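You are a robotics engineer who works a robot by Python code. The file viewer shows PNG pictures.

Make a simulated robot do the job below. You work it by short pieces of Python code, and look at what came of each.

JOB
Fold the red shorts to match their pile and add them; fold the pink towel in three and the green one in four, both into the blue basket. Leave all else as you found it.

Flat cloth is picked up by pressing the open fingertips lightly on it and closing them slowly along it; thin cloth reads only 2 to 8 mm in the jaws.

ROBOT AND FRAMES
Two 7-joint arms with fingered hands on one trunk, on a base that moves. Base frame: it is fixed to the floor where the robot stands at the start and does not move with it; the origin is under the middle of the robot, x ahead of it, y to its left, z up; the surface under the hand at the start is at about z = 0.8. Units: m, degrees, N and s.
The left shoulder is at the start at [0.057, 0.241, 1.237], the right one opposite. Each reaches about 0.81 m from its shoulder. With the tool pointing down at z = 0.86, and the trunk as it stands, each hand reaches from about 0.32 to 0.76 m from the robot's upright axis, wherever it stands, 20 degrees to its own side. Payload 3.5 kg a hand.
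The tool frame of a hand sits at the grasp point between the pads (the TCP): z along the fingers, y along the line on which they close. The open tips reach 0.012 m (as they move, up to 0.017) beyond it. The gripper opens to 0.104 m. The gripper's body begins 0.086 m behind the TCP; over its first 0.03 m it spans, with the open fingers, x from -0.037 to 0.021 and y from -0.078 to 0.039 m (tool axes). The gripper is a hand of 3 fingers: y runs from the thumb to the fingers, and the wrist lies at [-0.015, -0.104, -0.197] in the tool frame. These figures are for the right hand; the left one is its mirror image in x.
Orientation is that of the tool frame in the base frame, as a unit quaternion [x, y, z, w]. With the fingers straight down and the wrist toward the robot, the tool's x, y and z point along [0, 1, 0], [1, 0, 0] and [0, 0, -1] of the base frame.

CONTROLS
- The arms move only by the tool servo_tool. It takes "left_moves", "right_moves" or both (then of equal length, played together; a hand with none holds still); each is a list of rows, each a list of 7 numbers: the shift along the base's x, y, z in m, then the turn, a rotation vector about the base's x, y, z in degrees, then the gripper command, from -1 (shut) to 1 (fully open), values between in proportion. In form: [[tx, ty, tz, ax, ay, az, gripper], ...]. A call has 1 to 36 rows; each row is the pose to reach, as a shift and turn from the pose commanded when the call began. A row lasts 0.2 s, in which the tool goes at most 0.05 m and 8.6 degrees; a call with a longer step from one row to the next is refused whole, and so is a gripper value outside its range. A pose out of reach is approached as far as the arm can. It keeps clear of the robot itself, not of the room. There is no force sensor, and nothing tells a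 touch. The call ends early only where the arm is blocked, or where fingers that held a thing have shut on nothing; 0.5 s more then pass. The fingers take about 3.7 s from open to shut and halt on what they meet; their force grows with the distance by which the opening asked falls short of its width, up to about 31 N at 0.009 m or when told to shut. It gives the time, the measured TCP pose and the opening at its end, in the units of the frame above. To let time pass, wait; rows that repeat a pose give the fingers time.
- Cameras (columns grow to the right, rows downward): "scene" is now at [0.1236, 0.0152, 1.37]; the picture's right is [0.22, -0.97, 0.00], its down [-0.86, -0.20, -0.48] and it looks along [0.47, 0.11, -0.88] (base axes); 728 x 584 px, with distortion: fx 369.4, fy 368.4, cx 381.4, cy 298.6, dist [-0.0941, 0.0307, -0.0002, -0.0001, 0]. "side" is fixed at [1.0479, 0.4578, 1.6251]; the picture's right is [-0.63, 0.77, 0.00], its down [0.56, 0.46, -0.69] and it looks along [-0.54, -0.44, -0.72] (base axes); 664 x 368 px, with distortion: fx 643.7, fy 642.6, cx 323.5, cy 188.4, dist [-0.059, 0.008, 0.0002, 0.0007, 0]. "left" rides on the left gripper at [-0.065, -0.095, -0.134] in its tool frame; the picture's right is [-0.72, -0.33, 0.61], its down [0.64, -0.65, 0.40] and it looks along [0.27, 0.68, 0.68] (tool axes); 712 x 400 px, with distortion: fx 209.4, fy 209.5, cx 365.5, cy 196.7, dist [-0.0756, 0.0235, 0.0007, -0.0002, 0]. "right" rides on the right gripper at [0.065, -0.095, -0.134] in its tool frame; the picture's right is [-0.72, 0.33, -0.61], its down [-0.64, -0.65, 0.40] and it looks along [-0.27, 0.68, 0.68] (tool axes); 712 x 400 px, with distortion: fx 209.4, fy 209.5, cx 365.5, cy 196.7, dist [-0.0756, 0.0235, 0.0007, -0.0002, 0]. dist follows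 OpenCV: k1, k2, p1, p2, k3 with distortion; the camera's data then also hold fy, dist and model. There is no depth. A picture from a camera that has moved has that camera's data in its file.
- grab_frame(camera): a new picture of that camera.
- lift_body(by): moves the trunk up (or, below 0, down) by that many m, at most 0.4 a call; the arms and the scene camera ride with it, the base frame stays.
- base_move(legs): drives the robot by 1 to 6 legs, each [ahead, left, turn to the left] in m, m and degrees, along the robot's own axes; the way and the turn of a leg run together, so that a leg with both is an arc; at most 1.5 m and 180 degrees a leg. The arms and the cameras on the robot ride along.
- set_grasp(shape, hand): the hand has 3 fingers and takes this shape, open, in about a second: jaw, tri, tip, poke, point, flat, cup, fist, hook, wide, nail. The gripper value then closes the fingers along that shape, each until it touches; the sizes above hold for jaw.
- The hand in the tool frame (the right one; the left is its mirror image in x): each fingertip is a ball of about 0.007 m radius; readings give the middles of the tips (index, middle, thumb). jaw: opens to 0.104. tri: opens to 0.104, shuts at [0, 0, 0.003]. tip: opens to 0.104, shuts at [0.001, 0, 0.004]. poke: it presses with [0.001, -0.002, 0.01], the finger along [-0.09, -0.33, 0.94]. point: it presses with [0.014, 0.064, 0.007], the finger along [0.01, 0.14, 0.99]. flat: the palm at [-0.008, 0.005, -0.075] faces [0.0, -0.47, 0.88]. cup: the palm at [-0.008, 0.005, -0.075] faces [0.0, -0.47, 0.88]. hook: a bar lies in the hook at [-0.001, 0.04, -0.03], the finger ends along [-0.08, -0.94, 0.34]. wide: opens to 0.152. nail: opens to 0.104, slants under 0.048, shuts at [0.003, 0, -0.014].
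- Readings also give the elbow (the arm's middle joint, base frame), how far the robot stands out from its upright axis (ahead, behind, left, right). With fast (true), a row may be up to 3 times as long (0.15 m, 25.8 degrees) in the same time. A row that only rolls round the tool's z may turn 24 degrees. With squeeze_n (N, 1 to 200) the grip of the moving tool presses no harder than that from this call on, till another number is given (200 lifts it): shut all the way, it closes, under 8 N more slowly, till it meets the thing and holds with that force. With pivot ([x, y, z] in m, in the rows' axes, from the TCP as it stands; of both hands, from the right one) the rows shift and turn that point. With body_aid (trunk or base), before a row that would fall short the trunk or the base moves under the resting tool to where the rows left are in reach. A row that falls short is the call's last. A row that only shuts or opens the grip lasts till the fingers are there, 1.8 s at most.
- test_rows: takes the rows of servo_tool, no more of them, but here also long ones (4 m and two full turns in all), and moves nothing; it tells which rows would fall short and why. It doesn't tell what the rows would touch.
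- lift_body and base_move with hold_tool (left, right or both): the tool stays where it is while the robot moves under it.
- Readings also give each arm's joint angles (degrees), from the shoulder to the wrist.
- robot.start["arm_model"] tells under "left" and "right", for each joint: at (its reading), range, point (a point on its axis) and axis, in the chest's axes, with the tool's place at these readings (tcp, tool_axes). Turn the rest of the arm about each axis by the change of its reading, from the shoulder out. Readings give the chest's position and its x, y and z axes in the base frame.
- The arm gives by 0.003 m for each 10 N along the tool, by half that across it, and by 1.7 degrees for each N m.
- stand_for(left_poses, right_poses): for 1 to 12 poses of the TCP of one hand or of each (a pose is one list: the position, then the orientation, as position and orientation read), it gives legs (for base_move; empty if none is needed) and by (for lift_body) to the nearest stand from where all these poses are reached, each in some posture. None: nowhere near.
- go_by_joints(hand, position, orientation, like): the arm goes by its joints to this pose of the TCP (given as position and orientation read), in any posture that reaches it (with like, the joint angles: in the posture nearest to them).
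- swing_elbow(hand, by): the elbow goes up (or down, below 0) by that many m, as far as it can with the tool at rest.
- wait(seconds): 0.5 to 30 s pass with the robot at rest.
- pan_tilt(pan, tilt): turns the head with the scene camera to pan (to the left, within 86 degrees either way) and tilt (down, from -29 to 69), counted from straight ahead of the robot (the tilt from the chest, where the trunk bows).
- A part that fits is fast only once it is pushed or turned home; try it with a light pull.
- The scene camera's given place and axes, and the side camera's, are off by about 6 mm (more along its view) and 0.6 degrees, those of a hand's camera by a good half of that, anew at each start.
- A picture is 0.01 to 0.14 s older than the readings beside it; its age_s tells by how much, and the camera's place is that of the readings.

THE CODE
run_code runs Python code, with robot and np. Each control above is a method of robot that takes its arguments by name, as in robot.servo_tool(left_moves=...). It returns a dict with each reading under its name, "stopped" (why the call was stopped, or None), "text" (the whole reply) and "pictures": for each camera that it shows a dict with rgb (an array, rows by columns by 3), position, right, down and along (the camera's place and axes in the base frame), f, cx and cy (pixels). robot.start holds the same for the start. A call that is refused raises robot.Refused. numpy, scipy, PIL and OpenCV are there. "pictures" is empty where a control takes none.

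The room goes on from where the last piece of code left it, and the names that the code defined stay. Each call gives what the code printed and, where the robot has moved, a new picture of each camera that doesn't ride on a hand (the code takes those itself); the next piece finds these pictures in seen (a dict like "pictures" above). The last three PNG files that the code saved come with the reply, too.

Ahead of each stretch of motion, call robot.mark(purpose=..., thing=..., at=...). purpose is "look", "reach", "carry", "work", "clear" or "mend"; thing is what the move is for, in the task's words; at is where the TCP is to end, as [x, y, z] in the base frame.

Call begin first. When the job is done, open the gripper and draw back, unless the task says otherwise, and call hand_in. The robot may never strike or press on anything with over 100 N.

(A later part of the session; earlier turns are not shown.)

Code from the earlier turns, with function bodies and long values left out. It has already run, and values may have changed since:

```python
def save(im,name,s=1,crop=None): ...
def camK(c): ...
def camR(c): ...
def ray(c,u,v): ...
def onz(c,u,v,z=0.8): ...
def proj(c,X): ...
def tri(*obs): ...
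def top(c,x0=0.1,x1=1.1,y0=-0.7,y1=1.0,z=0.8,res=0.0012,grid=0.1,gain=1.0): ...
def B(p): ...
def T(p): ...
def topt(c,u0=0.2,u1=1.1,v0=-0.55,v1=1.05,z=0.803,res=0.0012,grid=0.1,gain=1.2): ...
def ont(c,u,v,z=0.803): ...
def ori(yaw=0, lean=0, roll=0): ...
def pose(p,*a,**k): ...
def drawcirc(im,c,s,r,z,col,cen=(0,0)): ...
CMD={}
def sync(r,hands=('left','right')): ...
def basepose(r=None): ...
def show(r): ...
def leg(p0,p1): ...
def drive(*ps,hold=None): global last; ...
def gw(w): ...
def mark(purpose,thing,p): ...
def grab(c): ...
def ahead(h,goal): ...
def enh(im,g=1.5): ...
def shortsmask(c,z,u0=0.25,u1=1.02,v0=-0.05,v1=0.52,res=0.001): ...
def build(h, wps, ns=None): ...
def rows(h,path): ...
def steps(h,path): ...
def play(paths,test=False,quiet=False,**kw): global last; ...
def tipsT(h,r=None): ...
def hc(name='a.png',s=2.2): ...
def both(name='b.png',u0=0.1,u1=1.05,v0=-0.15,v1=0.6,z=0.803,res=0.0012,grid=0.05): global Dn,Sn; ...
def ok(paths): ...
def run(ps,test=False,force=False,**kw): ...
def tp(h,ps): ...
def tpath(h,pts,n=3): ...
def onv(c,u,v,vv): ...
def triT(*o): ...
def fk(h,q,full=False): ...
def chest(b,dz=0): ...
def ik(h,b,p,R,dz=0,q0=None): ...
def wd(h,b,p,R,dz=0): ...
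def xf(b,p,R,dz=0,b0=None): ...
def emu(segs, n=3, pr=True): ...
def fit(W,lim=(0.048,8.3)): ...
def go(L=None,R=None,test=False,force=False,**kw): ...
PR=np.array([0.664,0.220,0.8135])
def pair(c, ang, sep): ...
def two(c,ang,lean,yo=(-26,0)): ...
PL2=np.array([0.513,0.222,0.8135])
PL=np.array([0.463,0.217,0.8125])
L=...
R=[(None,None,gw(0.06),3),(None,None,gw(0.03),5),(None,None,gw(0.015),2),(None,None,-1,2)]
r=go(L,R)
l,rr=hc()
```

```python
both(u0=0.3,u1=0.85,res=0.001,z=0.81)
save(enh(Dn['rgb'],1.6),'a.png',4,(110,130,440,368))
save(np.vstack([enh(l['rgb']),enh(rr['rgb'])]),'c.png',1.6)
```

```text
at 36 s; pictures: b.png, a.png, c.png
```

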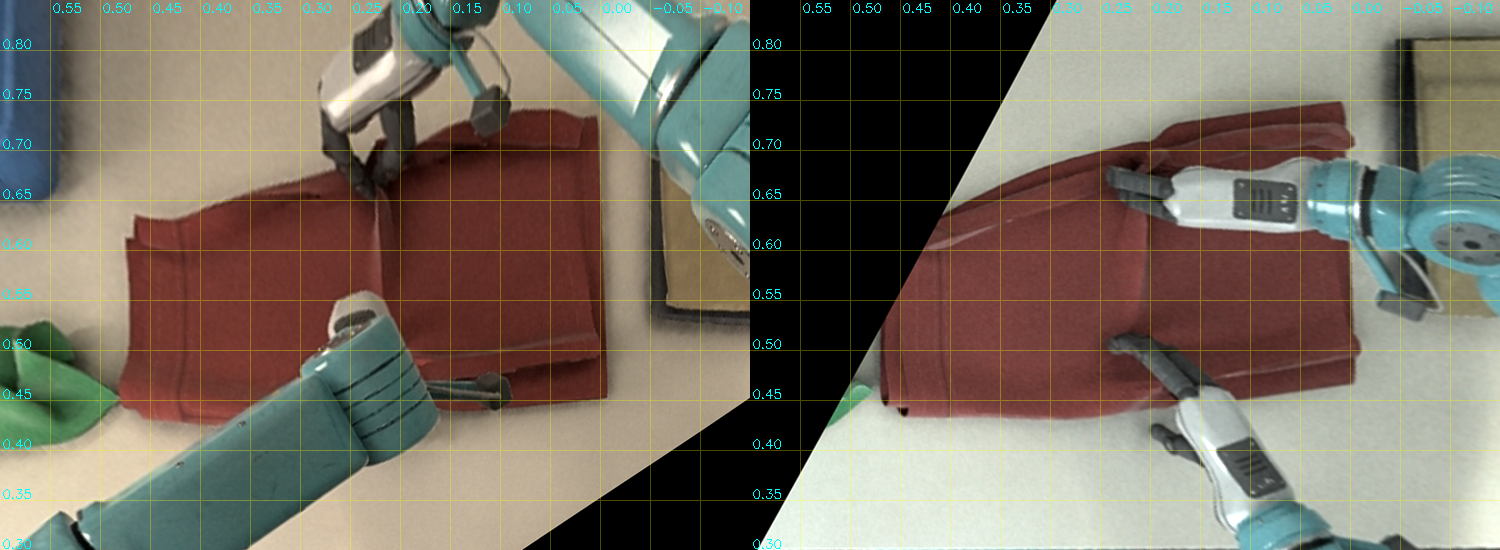

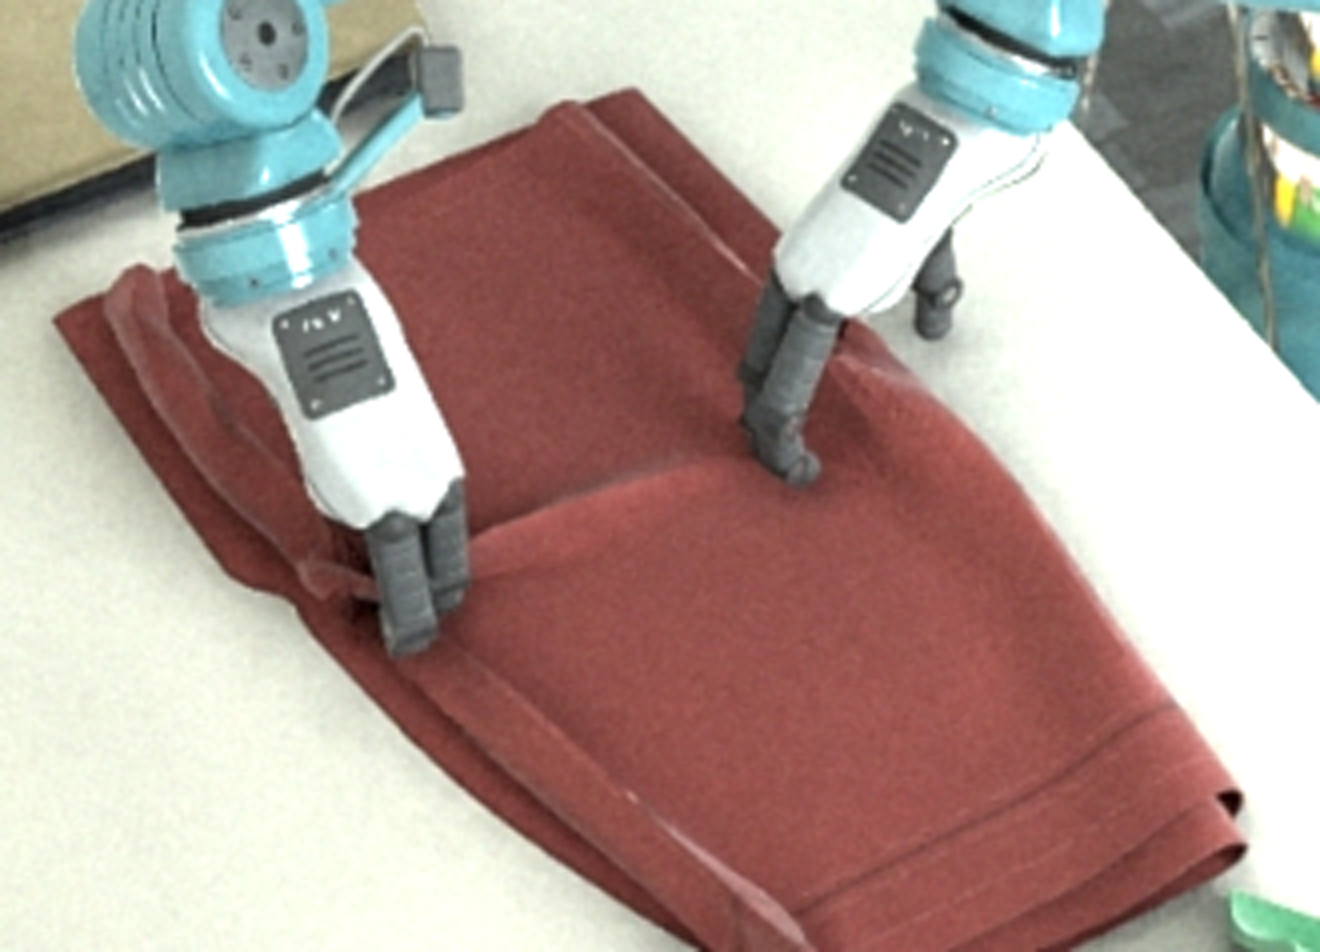

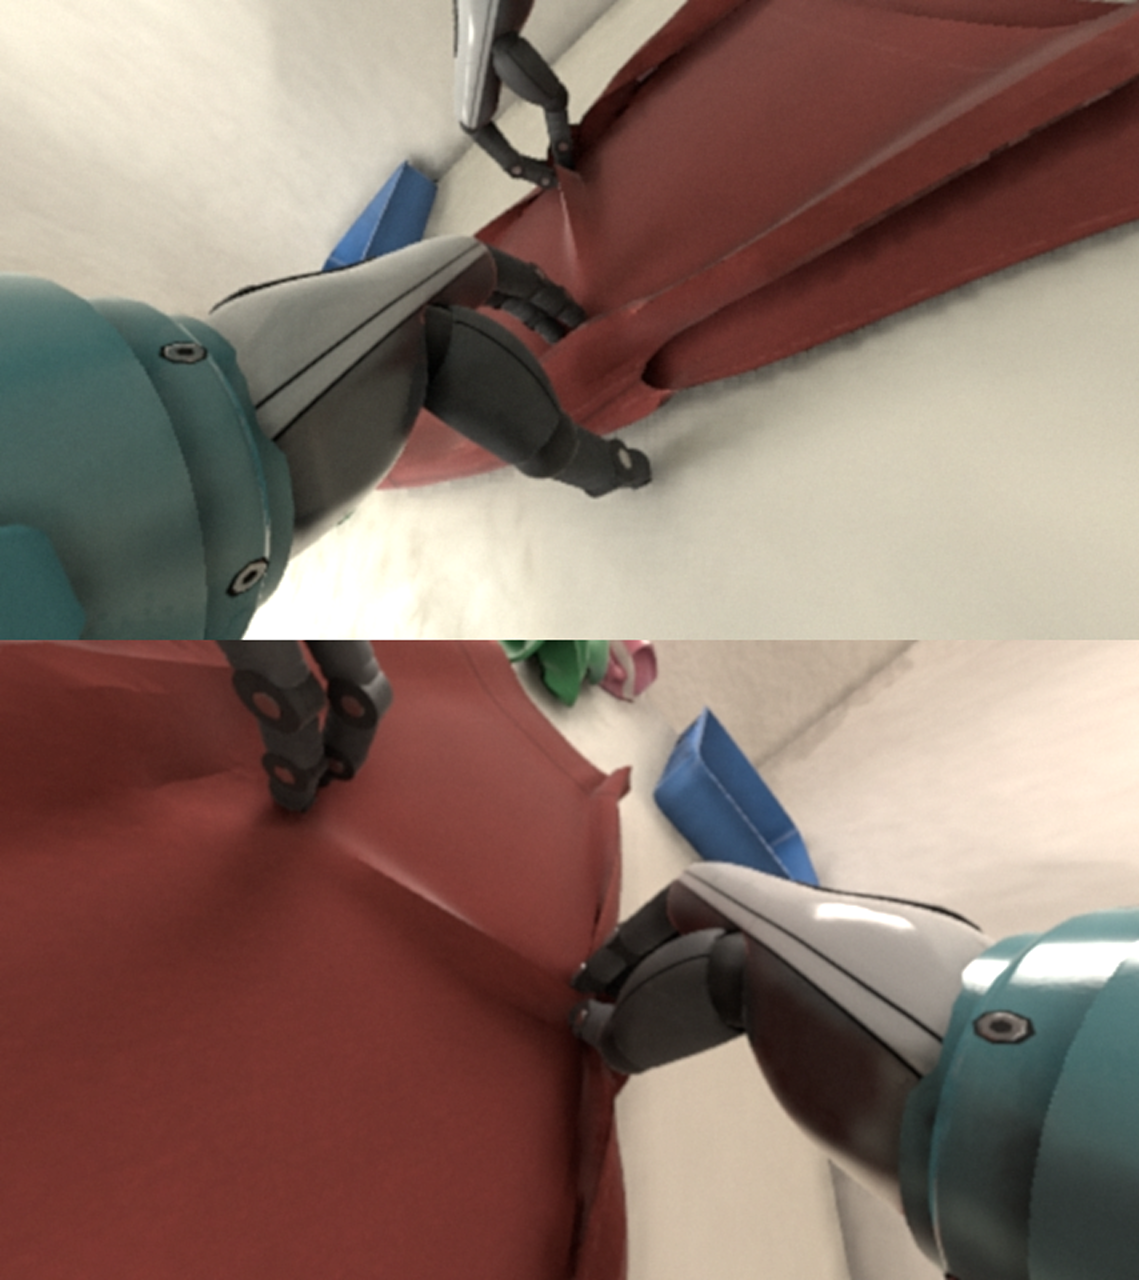

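```python
mark('mend','red shorts',(0.69,0.22,0.85))
R=[((0.664,0.220,0.8145),None,gw(0.04),5),(None,None,gw(0.078),6),((0.668,0.22,0.845),ori(80),None,3),((0.69,0.222,0.85),ori(30),gw(0.085),6)]
r=go(None,R)
l,rr=hc(); both(u0=0.3,u1=0.85,res=0.001,z=0.81)
save(enh(Dn['rgb'],1.6),'c.png',4,(110,130,440,368))
```

```text
t 41.7 stopped None base [ 0.037  0.036 35.   ] chest [0.072 0.059 1.239]
  left [0.4635 0.2165 0.8146] w 0.0785 q [62.3, 0.9, -95.0, 83.1, 19.5, -72.0, 80.1] elb [0.17 0.39 1.07]
  right [0.6898 0.2217 0.85  ] w 0.0857 q [44.6, 14.3, -25.8, 69.2, 12.2, -66.3, 25.0] elb [ 0.43 -0.06  1.02]
at 42 s; pictures: scene, side, a.png, b.png, c.png
```

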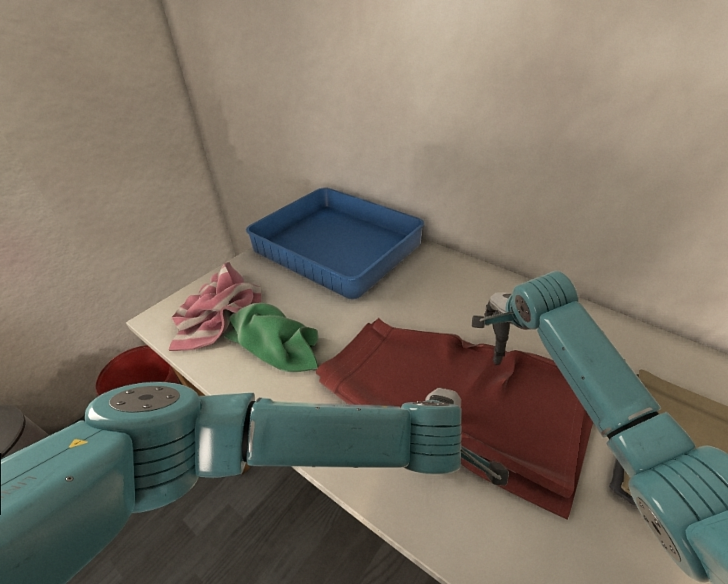

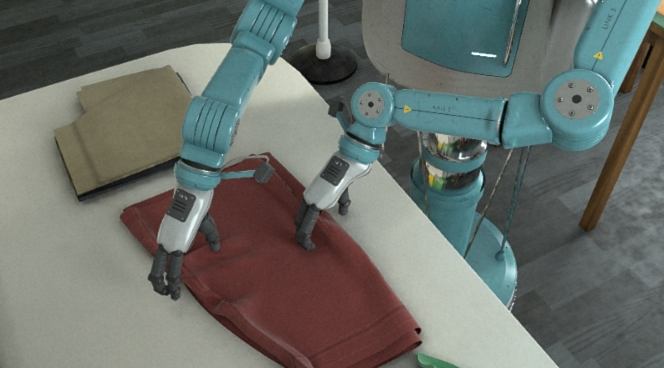

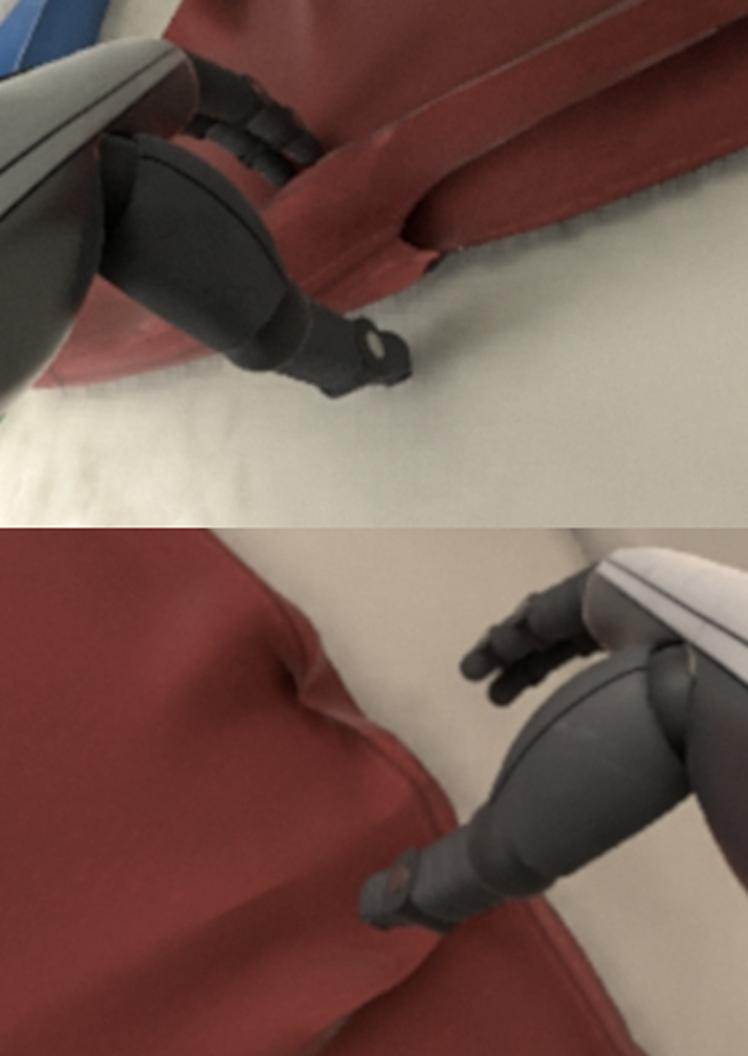

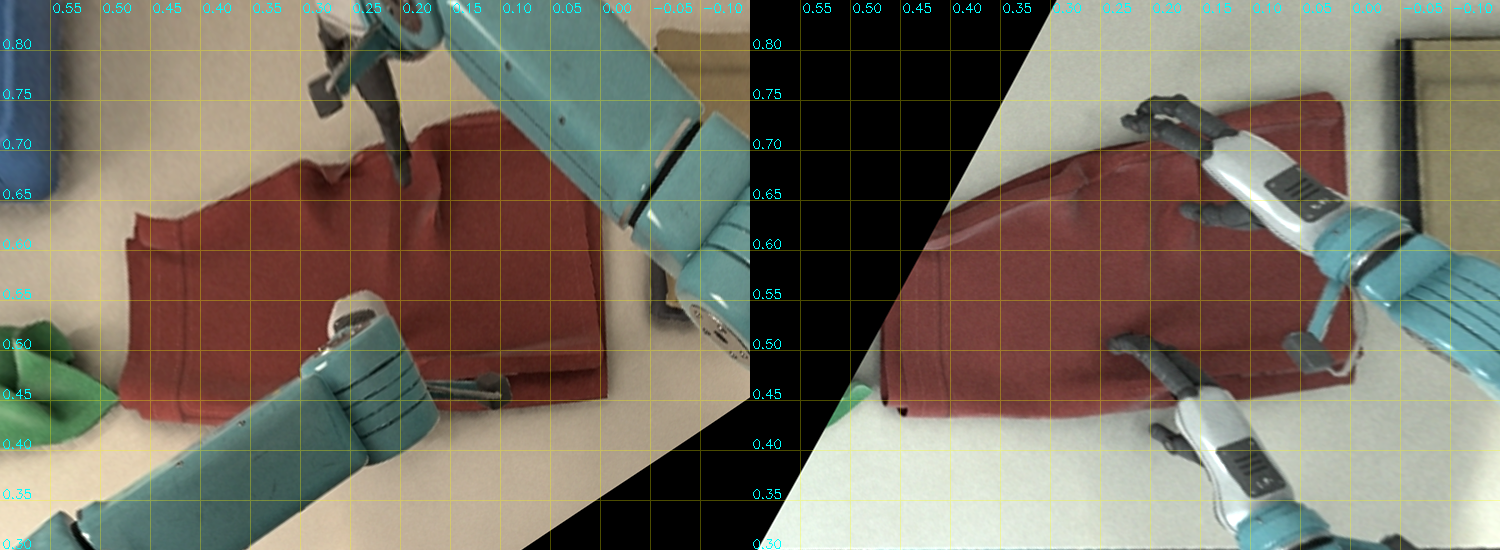

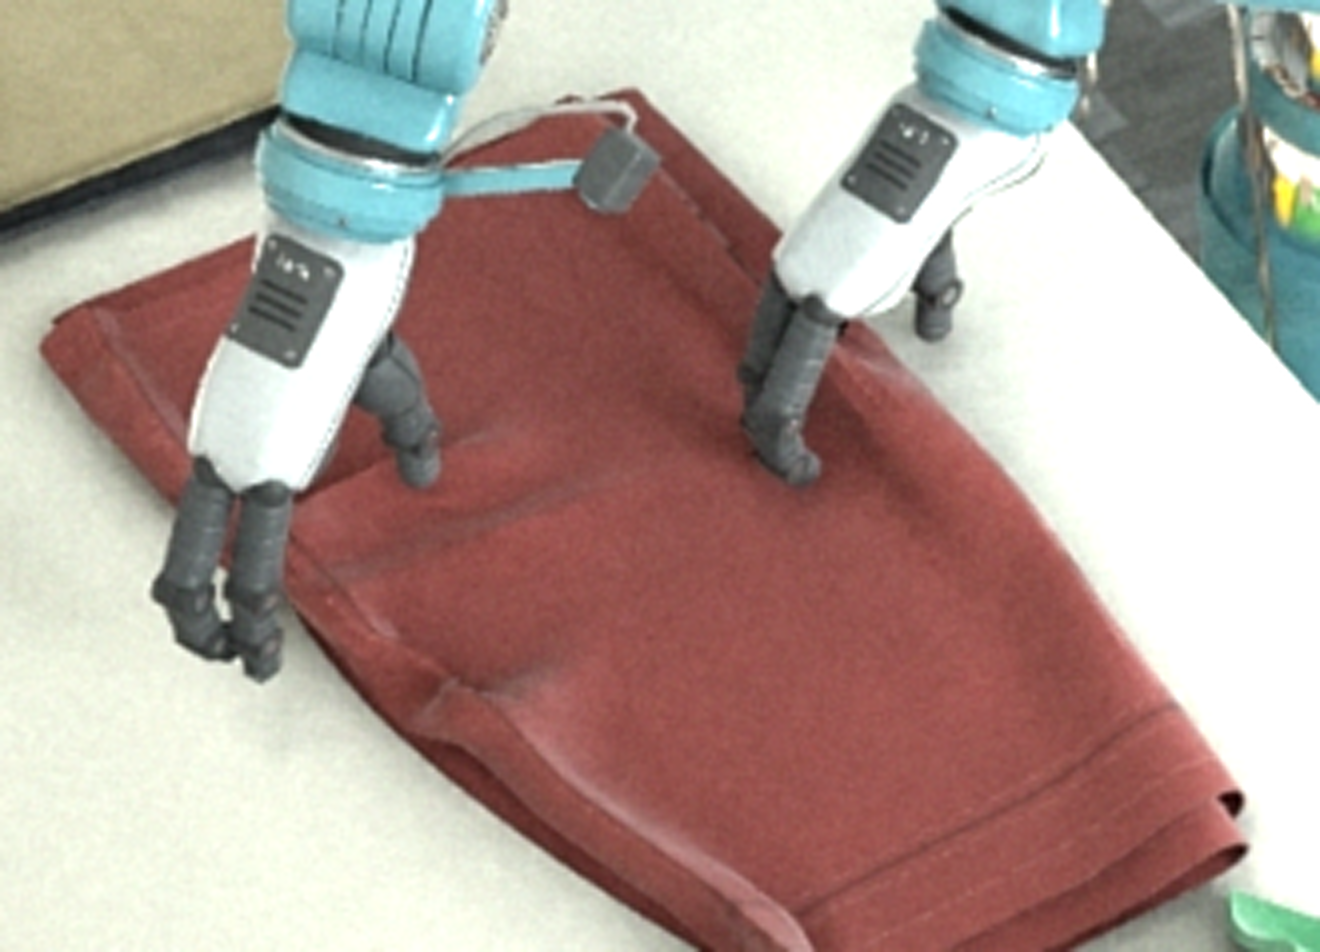

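```python
PR=np.array([0.688,0.228,0.8115])
mark('reach','red shorts',PR)
r=go([((0.463,0.217,0.8118),ori(20,2),None,2),(None,None,None,2)],[(PR+[0,0,0.012],ori(26,-2),None,2),(PR,None,None,2)])
print(tipsT('left').round(4),tipsT('right').round(4))
l0,r0=hc('b.png')
def dirv(y): return np.array([np.cos(np.radians(y)),np.sin(np.radians(y)),0])
PLf=CMD['left'][0]+0.030*dirv(20); PRf=PR-0.034*dirv(26)
r=go([(PLf,None,gw(0.006),15),(None,None,-1,2)],[(PRf,None,gw(0.006),15),(None,None,-1,2)])
print(r['left_fingertips'],r['right_fingertips'])
l,rr=hc(); Dn=grab('side')
save(enh(Dn['rgb'],1.6),'c.png',4,(110,130,440,368))
```

```text
t 43.0 stopped None base [ 0.037  0.036 35.   ] chest [0.072 0.059 1.239]
  left [0.4633 0.2165 0.8136] w 0.0785 q [61.7, 1.4, -95.7, 84.0, 16.9, -71.6, 81.5] elb [0.17 0.39 1.06]
  right [0.6885 0.228  0.8132] w 0.0855 q [45.6, 10.6, -26.4, 59.6, 7.8, -61.7, 29.5] elb [ 0.42 -0.04  1.02]
[[0.5101 0.2274 0.8113]
 [0.5029 0.2425 0.8114]
 [0.4197 0.2005 0.8084]] [[0.7308 0.2555 0.8082]
 [0.7373 0.2391 0.8081]
 [0.6423 0.2064 0.8113]]
t 47.5 stopped None base [ 0.037  0.036 35.   ] chest [0.071 0.059 1.239]
  left [0.4911 0.2274 0.8137] w 0.0073 q [63.6, -1.3, -95.1, 75.9, 20.0, -66.8, 78.7] elb [0.18 0.38 1.07]
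  right [0.6579 0.2125 0.8135] w 0.0078 q [38.5, 13.0, -26.1, 72.5, 6.4, -67.1, 31.9] elb [ 0.41 -0.07  1.  ]
[[-0.0059, 0.0098, 0.003], [0.01, 0.01, 0.0021], [-0.0013, -0.007, 0.0019]] [[0.007, 0.0104, 0.0025], [-0.0104, 0.012, 0.003], [0.001, -0.0029, 0.0005]]
at 48 s; pictures: scene, side, b.png, a.png, c.png
```

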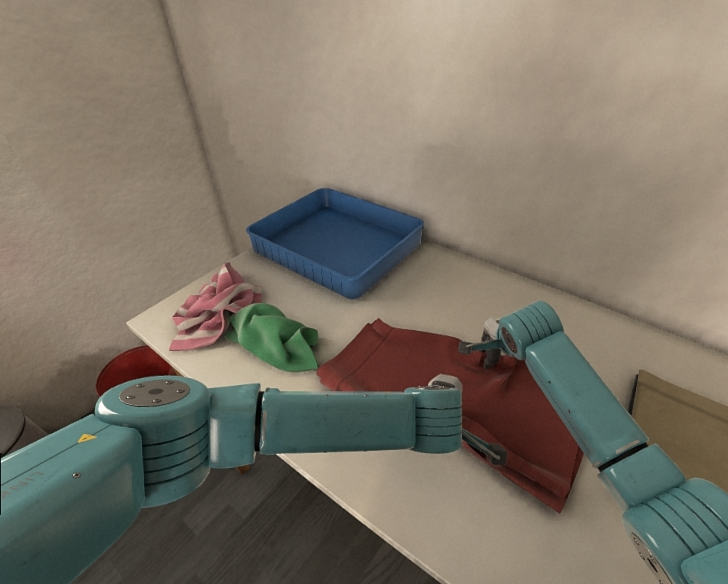

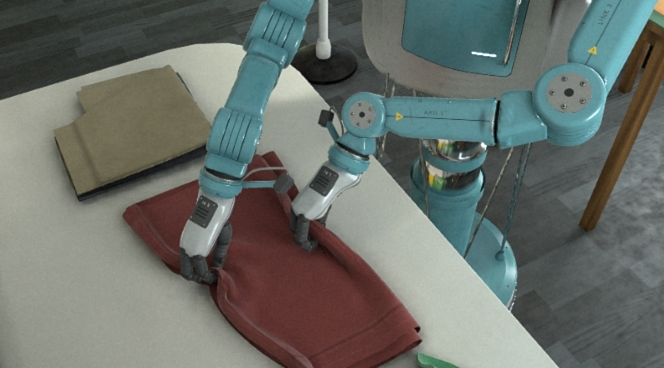

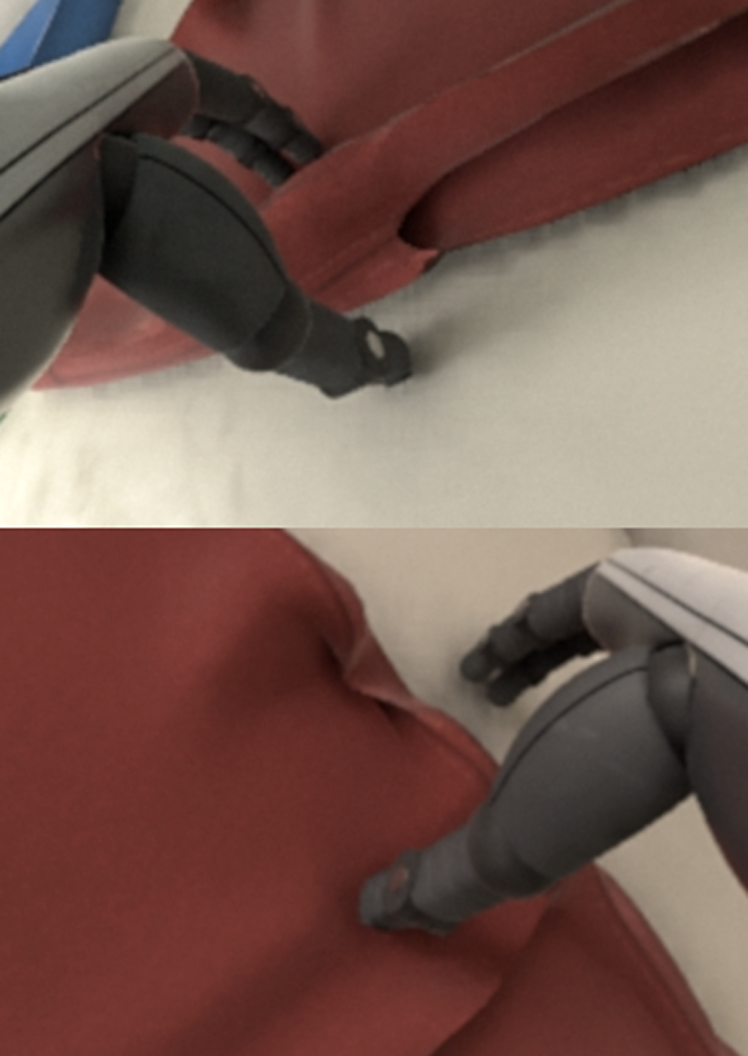

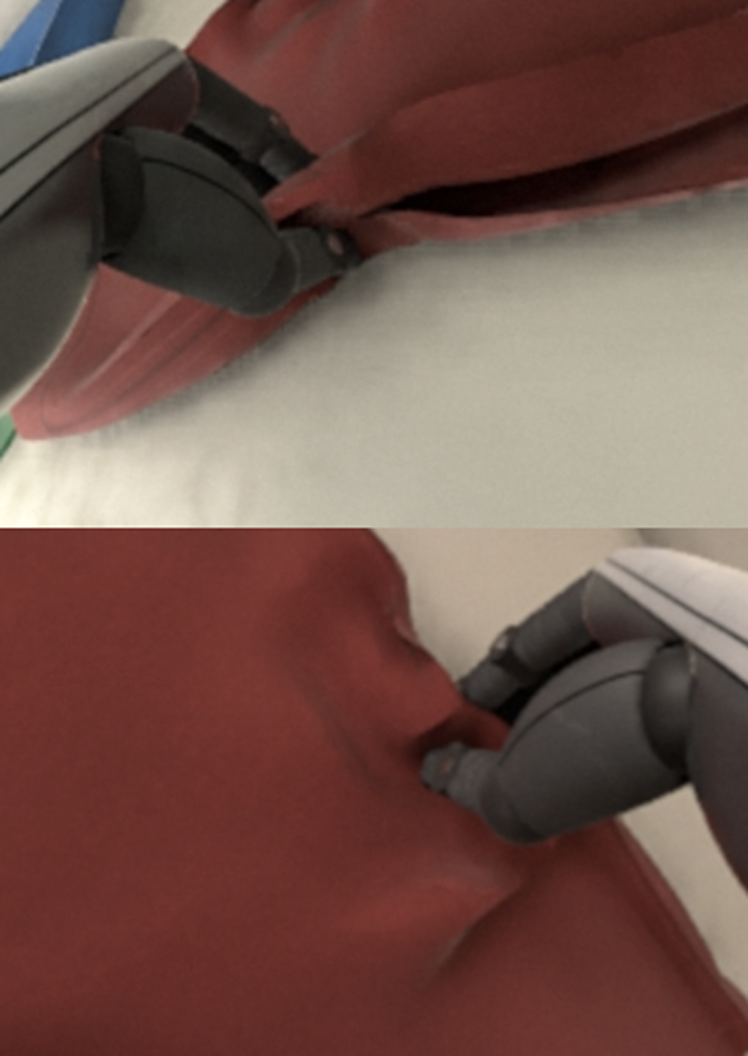

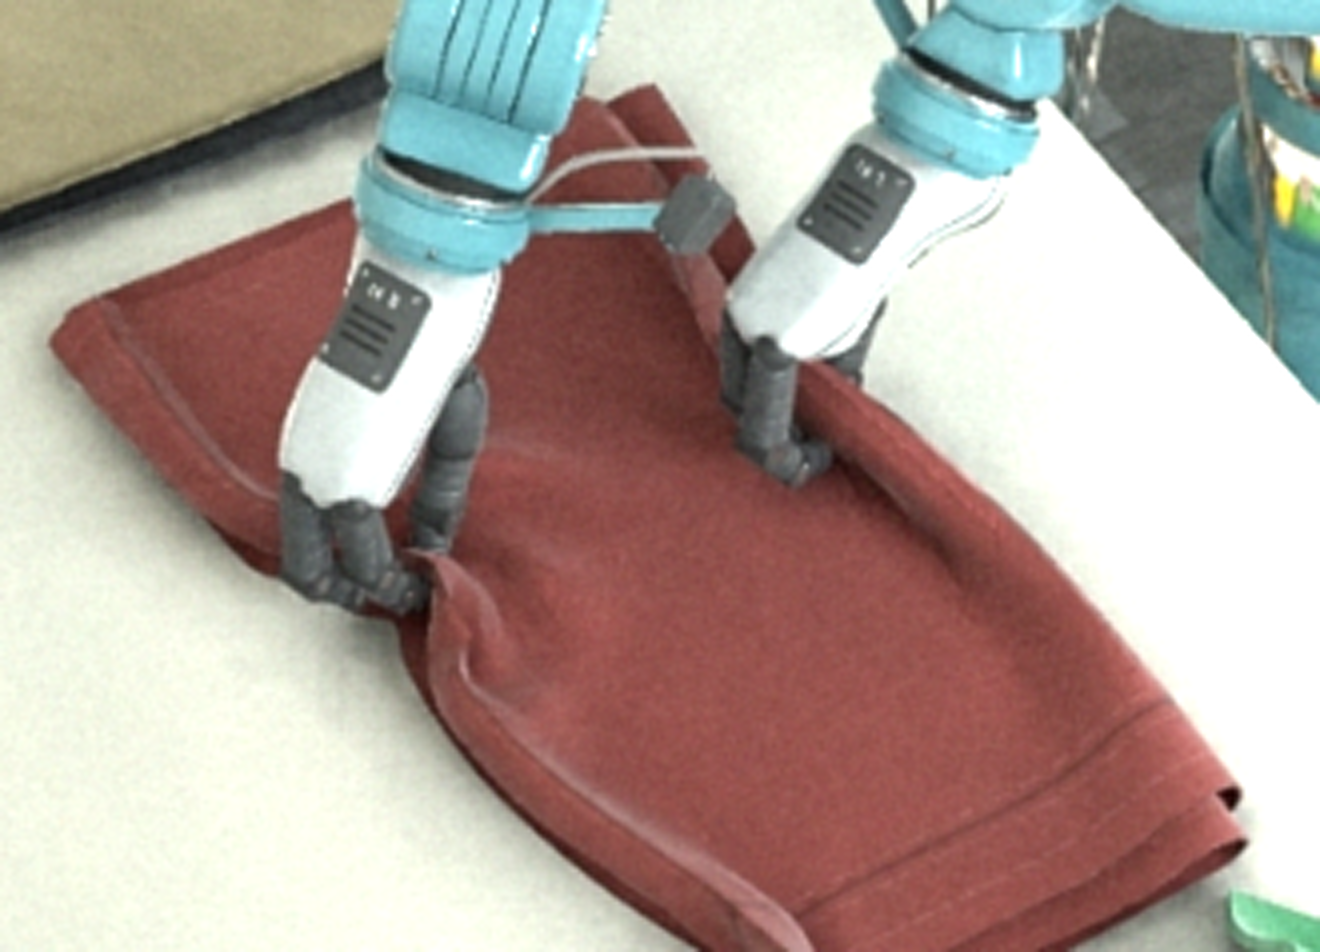

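```python
mark('carry','red shorts',PRf+[0,0,0.07])
r=go([(PLf+[-0.002,0,0.02],None,None,2),(PLf+[-0.004,0,0.07],None,None,3)],[(PRf+[0.002,0,0.02],None,None,2),(PRf+[0.004,0,0.07],None,None,3)])
l,rr=hc(); Dn=grab('side')
save(enh(Dn['rgb'],1.6),'c.png',4,(110,100,440,368))
save(np.vstack([enh(l['rgb']),enh(rr['rgb'])]),'b.png',1.6)
```

```text
t 49.1 stopped None base [ 0.037  0.036 35.   ] chest [0.072 0.06  1.238]
  left [0.4875 0.2268 0.8819] w 0.0062 q [68.7, 1.2, -90.2, 86.9, 25.1, -76.5, 76.6] elb [0.18 0.4  1.1 ]
  right [0.6614 0.213  0.8818] w 0.0076 q [42.5, 15.1, -25.6, 81.4, 9.9, -78.8, 31.2] elb [ 0.43 -0.07  1.01]
at 49 s; pictures: scene, side, a.png, c.png, b.png
```

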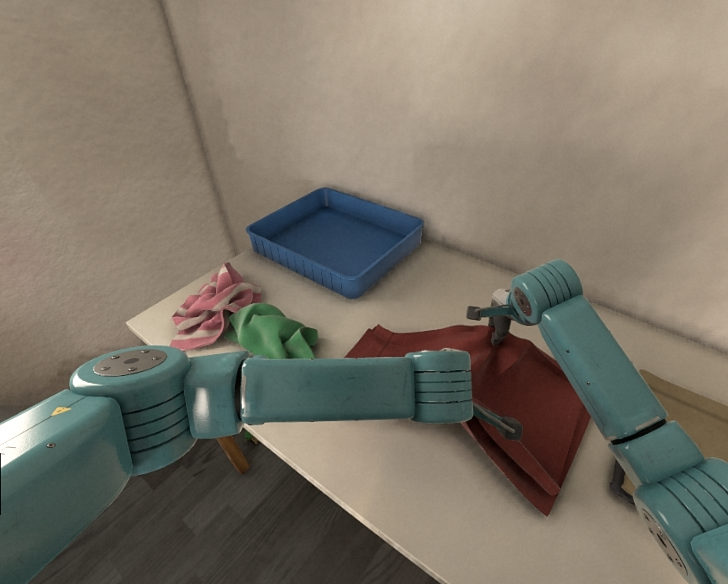

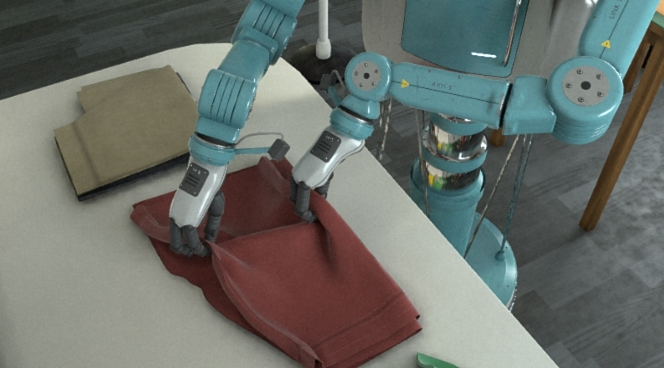

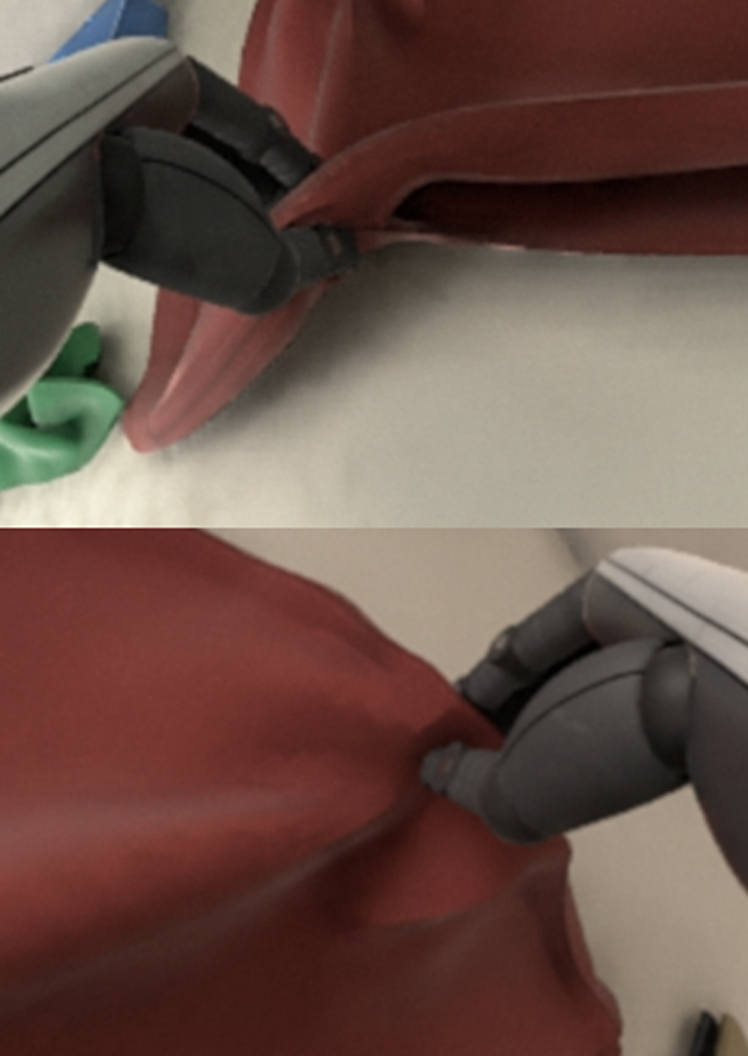

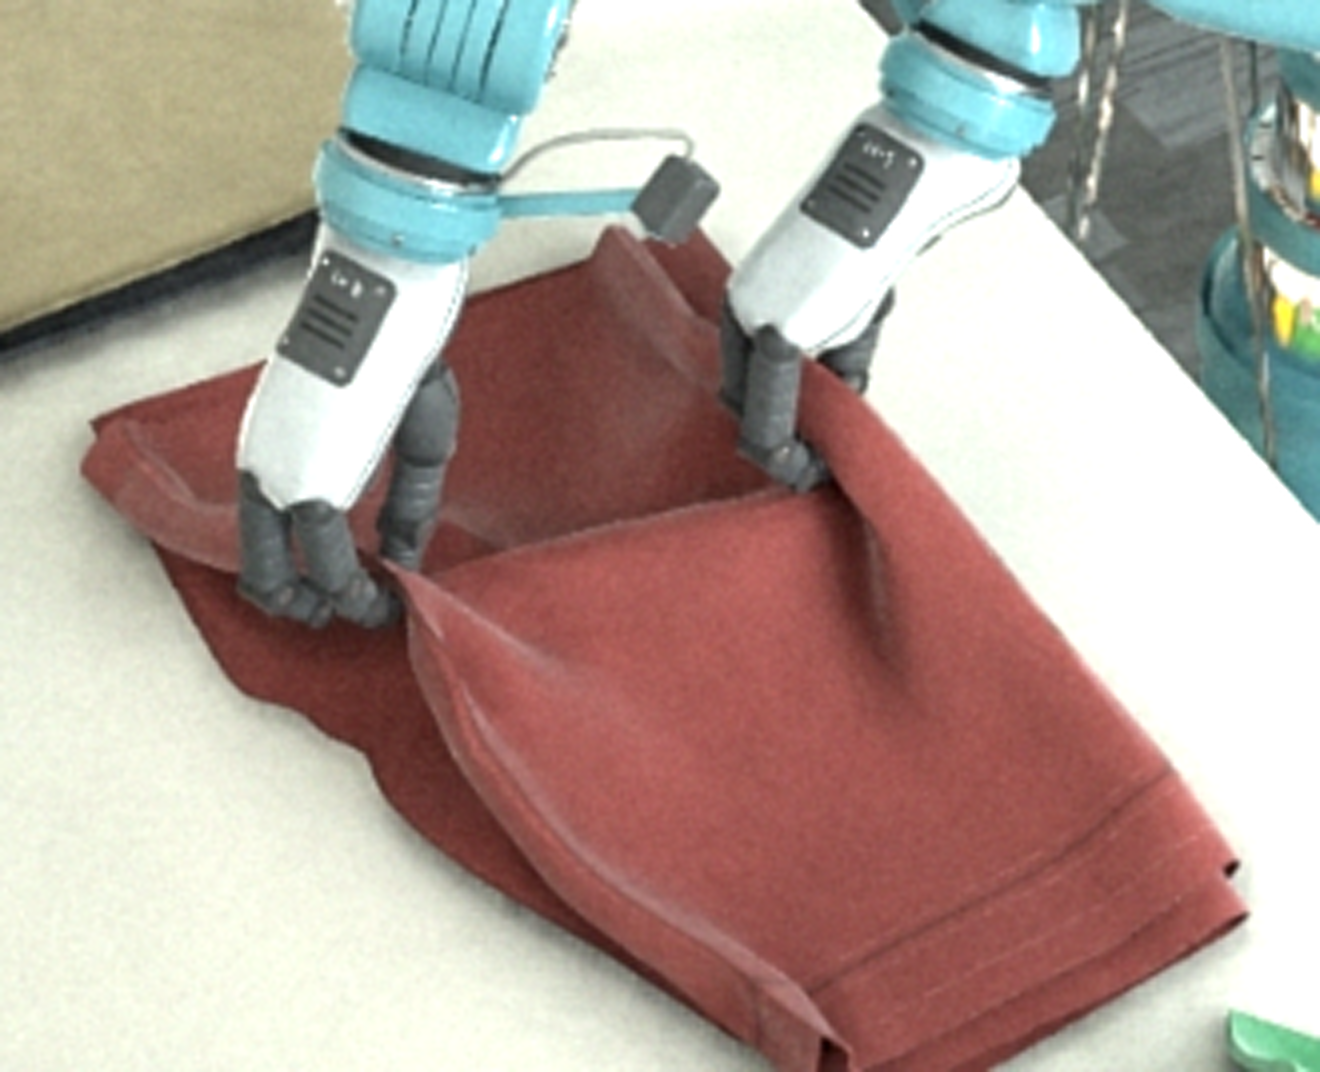

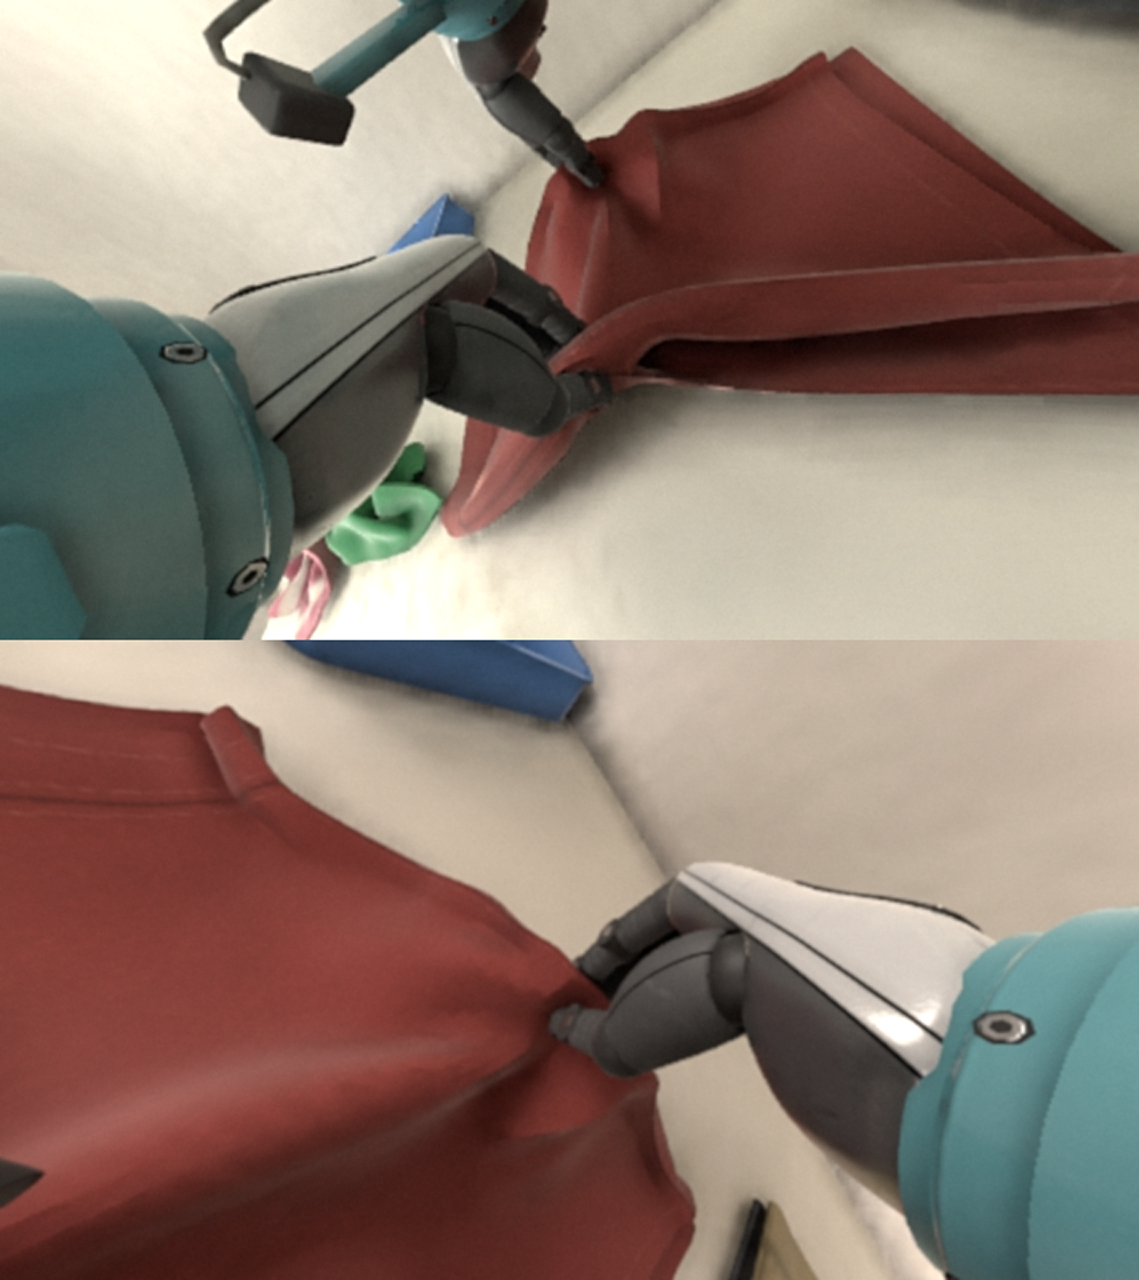

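```python
mark('mend','red shorts',(0.67,0.22,0.86))
pl=np.array([0.458,0.225,0.818]); pr=np.array([0.630,0.212,0.820])
r=go([(pl+[0.008,0,0.02],None,None,3),(pl,None,None,2)],[(pr+[0.008,0,0.02],None,None,3),(pr,None,None,2)])
r=go(None,[(pr+0.032*dirv(26)+[0,0,0.002],ori(26,0),gw(0.075),13),((0.675,0.225,0.855),ori(40),None,3),((0.68,0.222,0.86),ori(80),gw(0.07),5)])
l,rr=hc(); both(u0=0.3,u1=0.85,res=0.001,z=0.805)
save(enh(Dn['rgb'],1.6),'c.png',4,(110,130,440,368))
```

```text
t 50.9 stopped None base [ 0.037  0.036 35.   ] chest [0.072 0.06  1.238]
  left [0.4583 0.2249 0.8181] w 0.0063 q [62.5, 3.4, -95.5, 86.7, 17.7, -72.5, 81.5] elb [0.16 0.4  1.07]
  right [0.6301 0.212  0.82  ] w 0.0076 q [35.2, 13.8, -27.7, 81.0, 5.3, -72.2, 34.9] elb [ 0.4  -0.08  0.99]
t 55.7 stopped None base [ 0.037  0.036 35.   ] chest [0.072 0.06  1.238]
  left [0.4582 0.2247 0.8183] w 0.0062 q [62.5, 3.3, -95.5, 86.8, 17.7, -72.5, 81.5] elb [0.16 0.4  1.07]
  right [0.6801 0.2216 0.8609] w 0.0706 q [53.4, 20.4, -28.5, 55.1, 57.1, -64.4, -39.9] elb [ 0.47 -0.07  1.06]
at 56 s; pictures: scene, side, a.png, b.png, c.png
```

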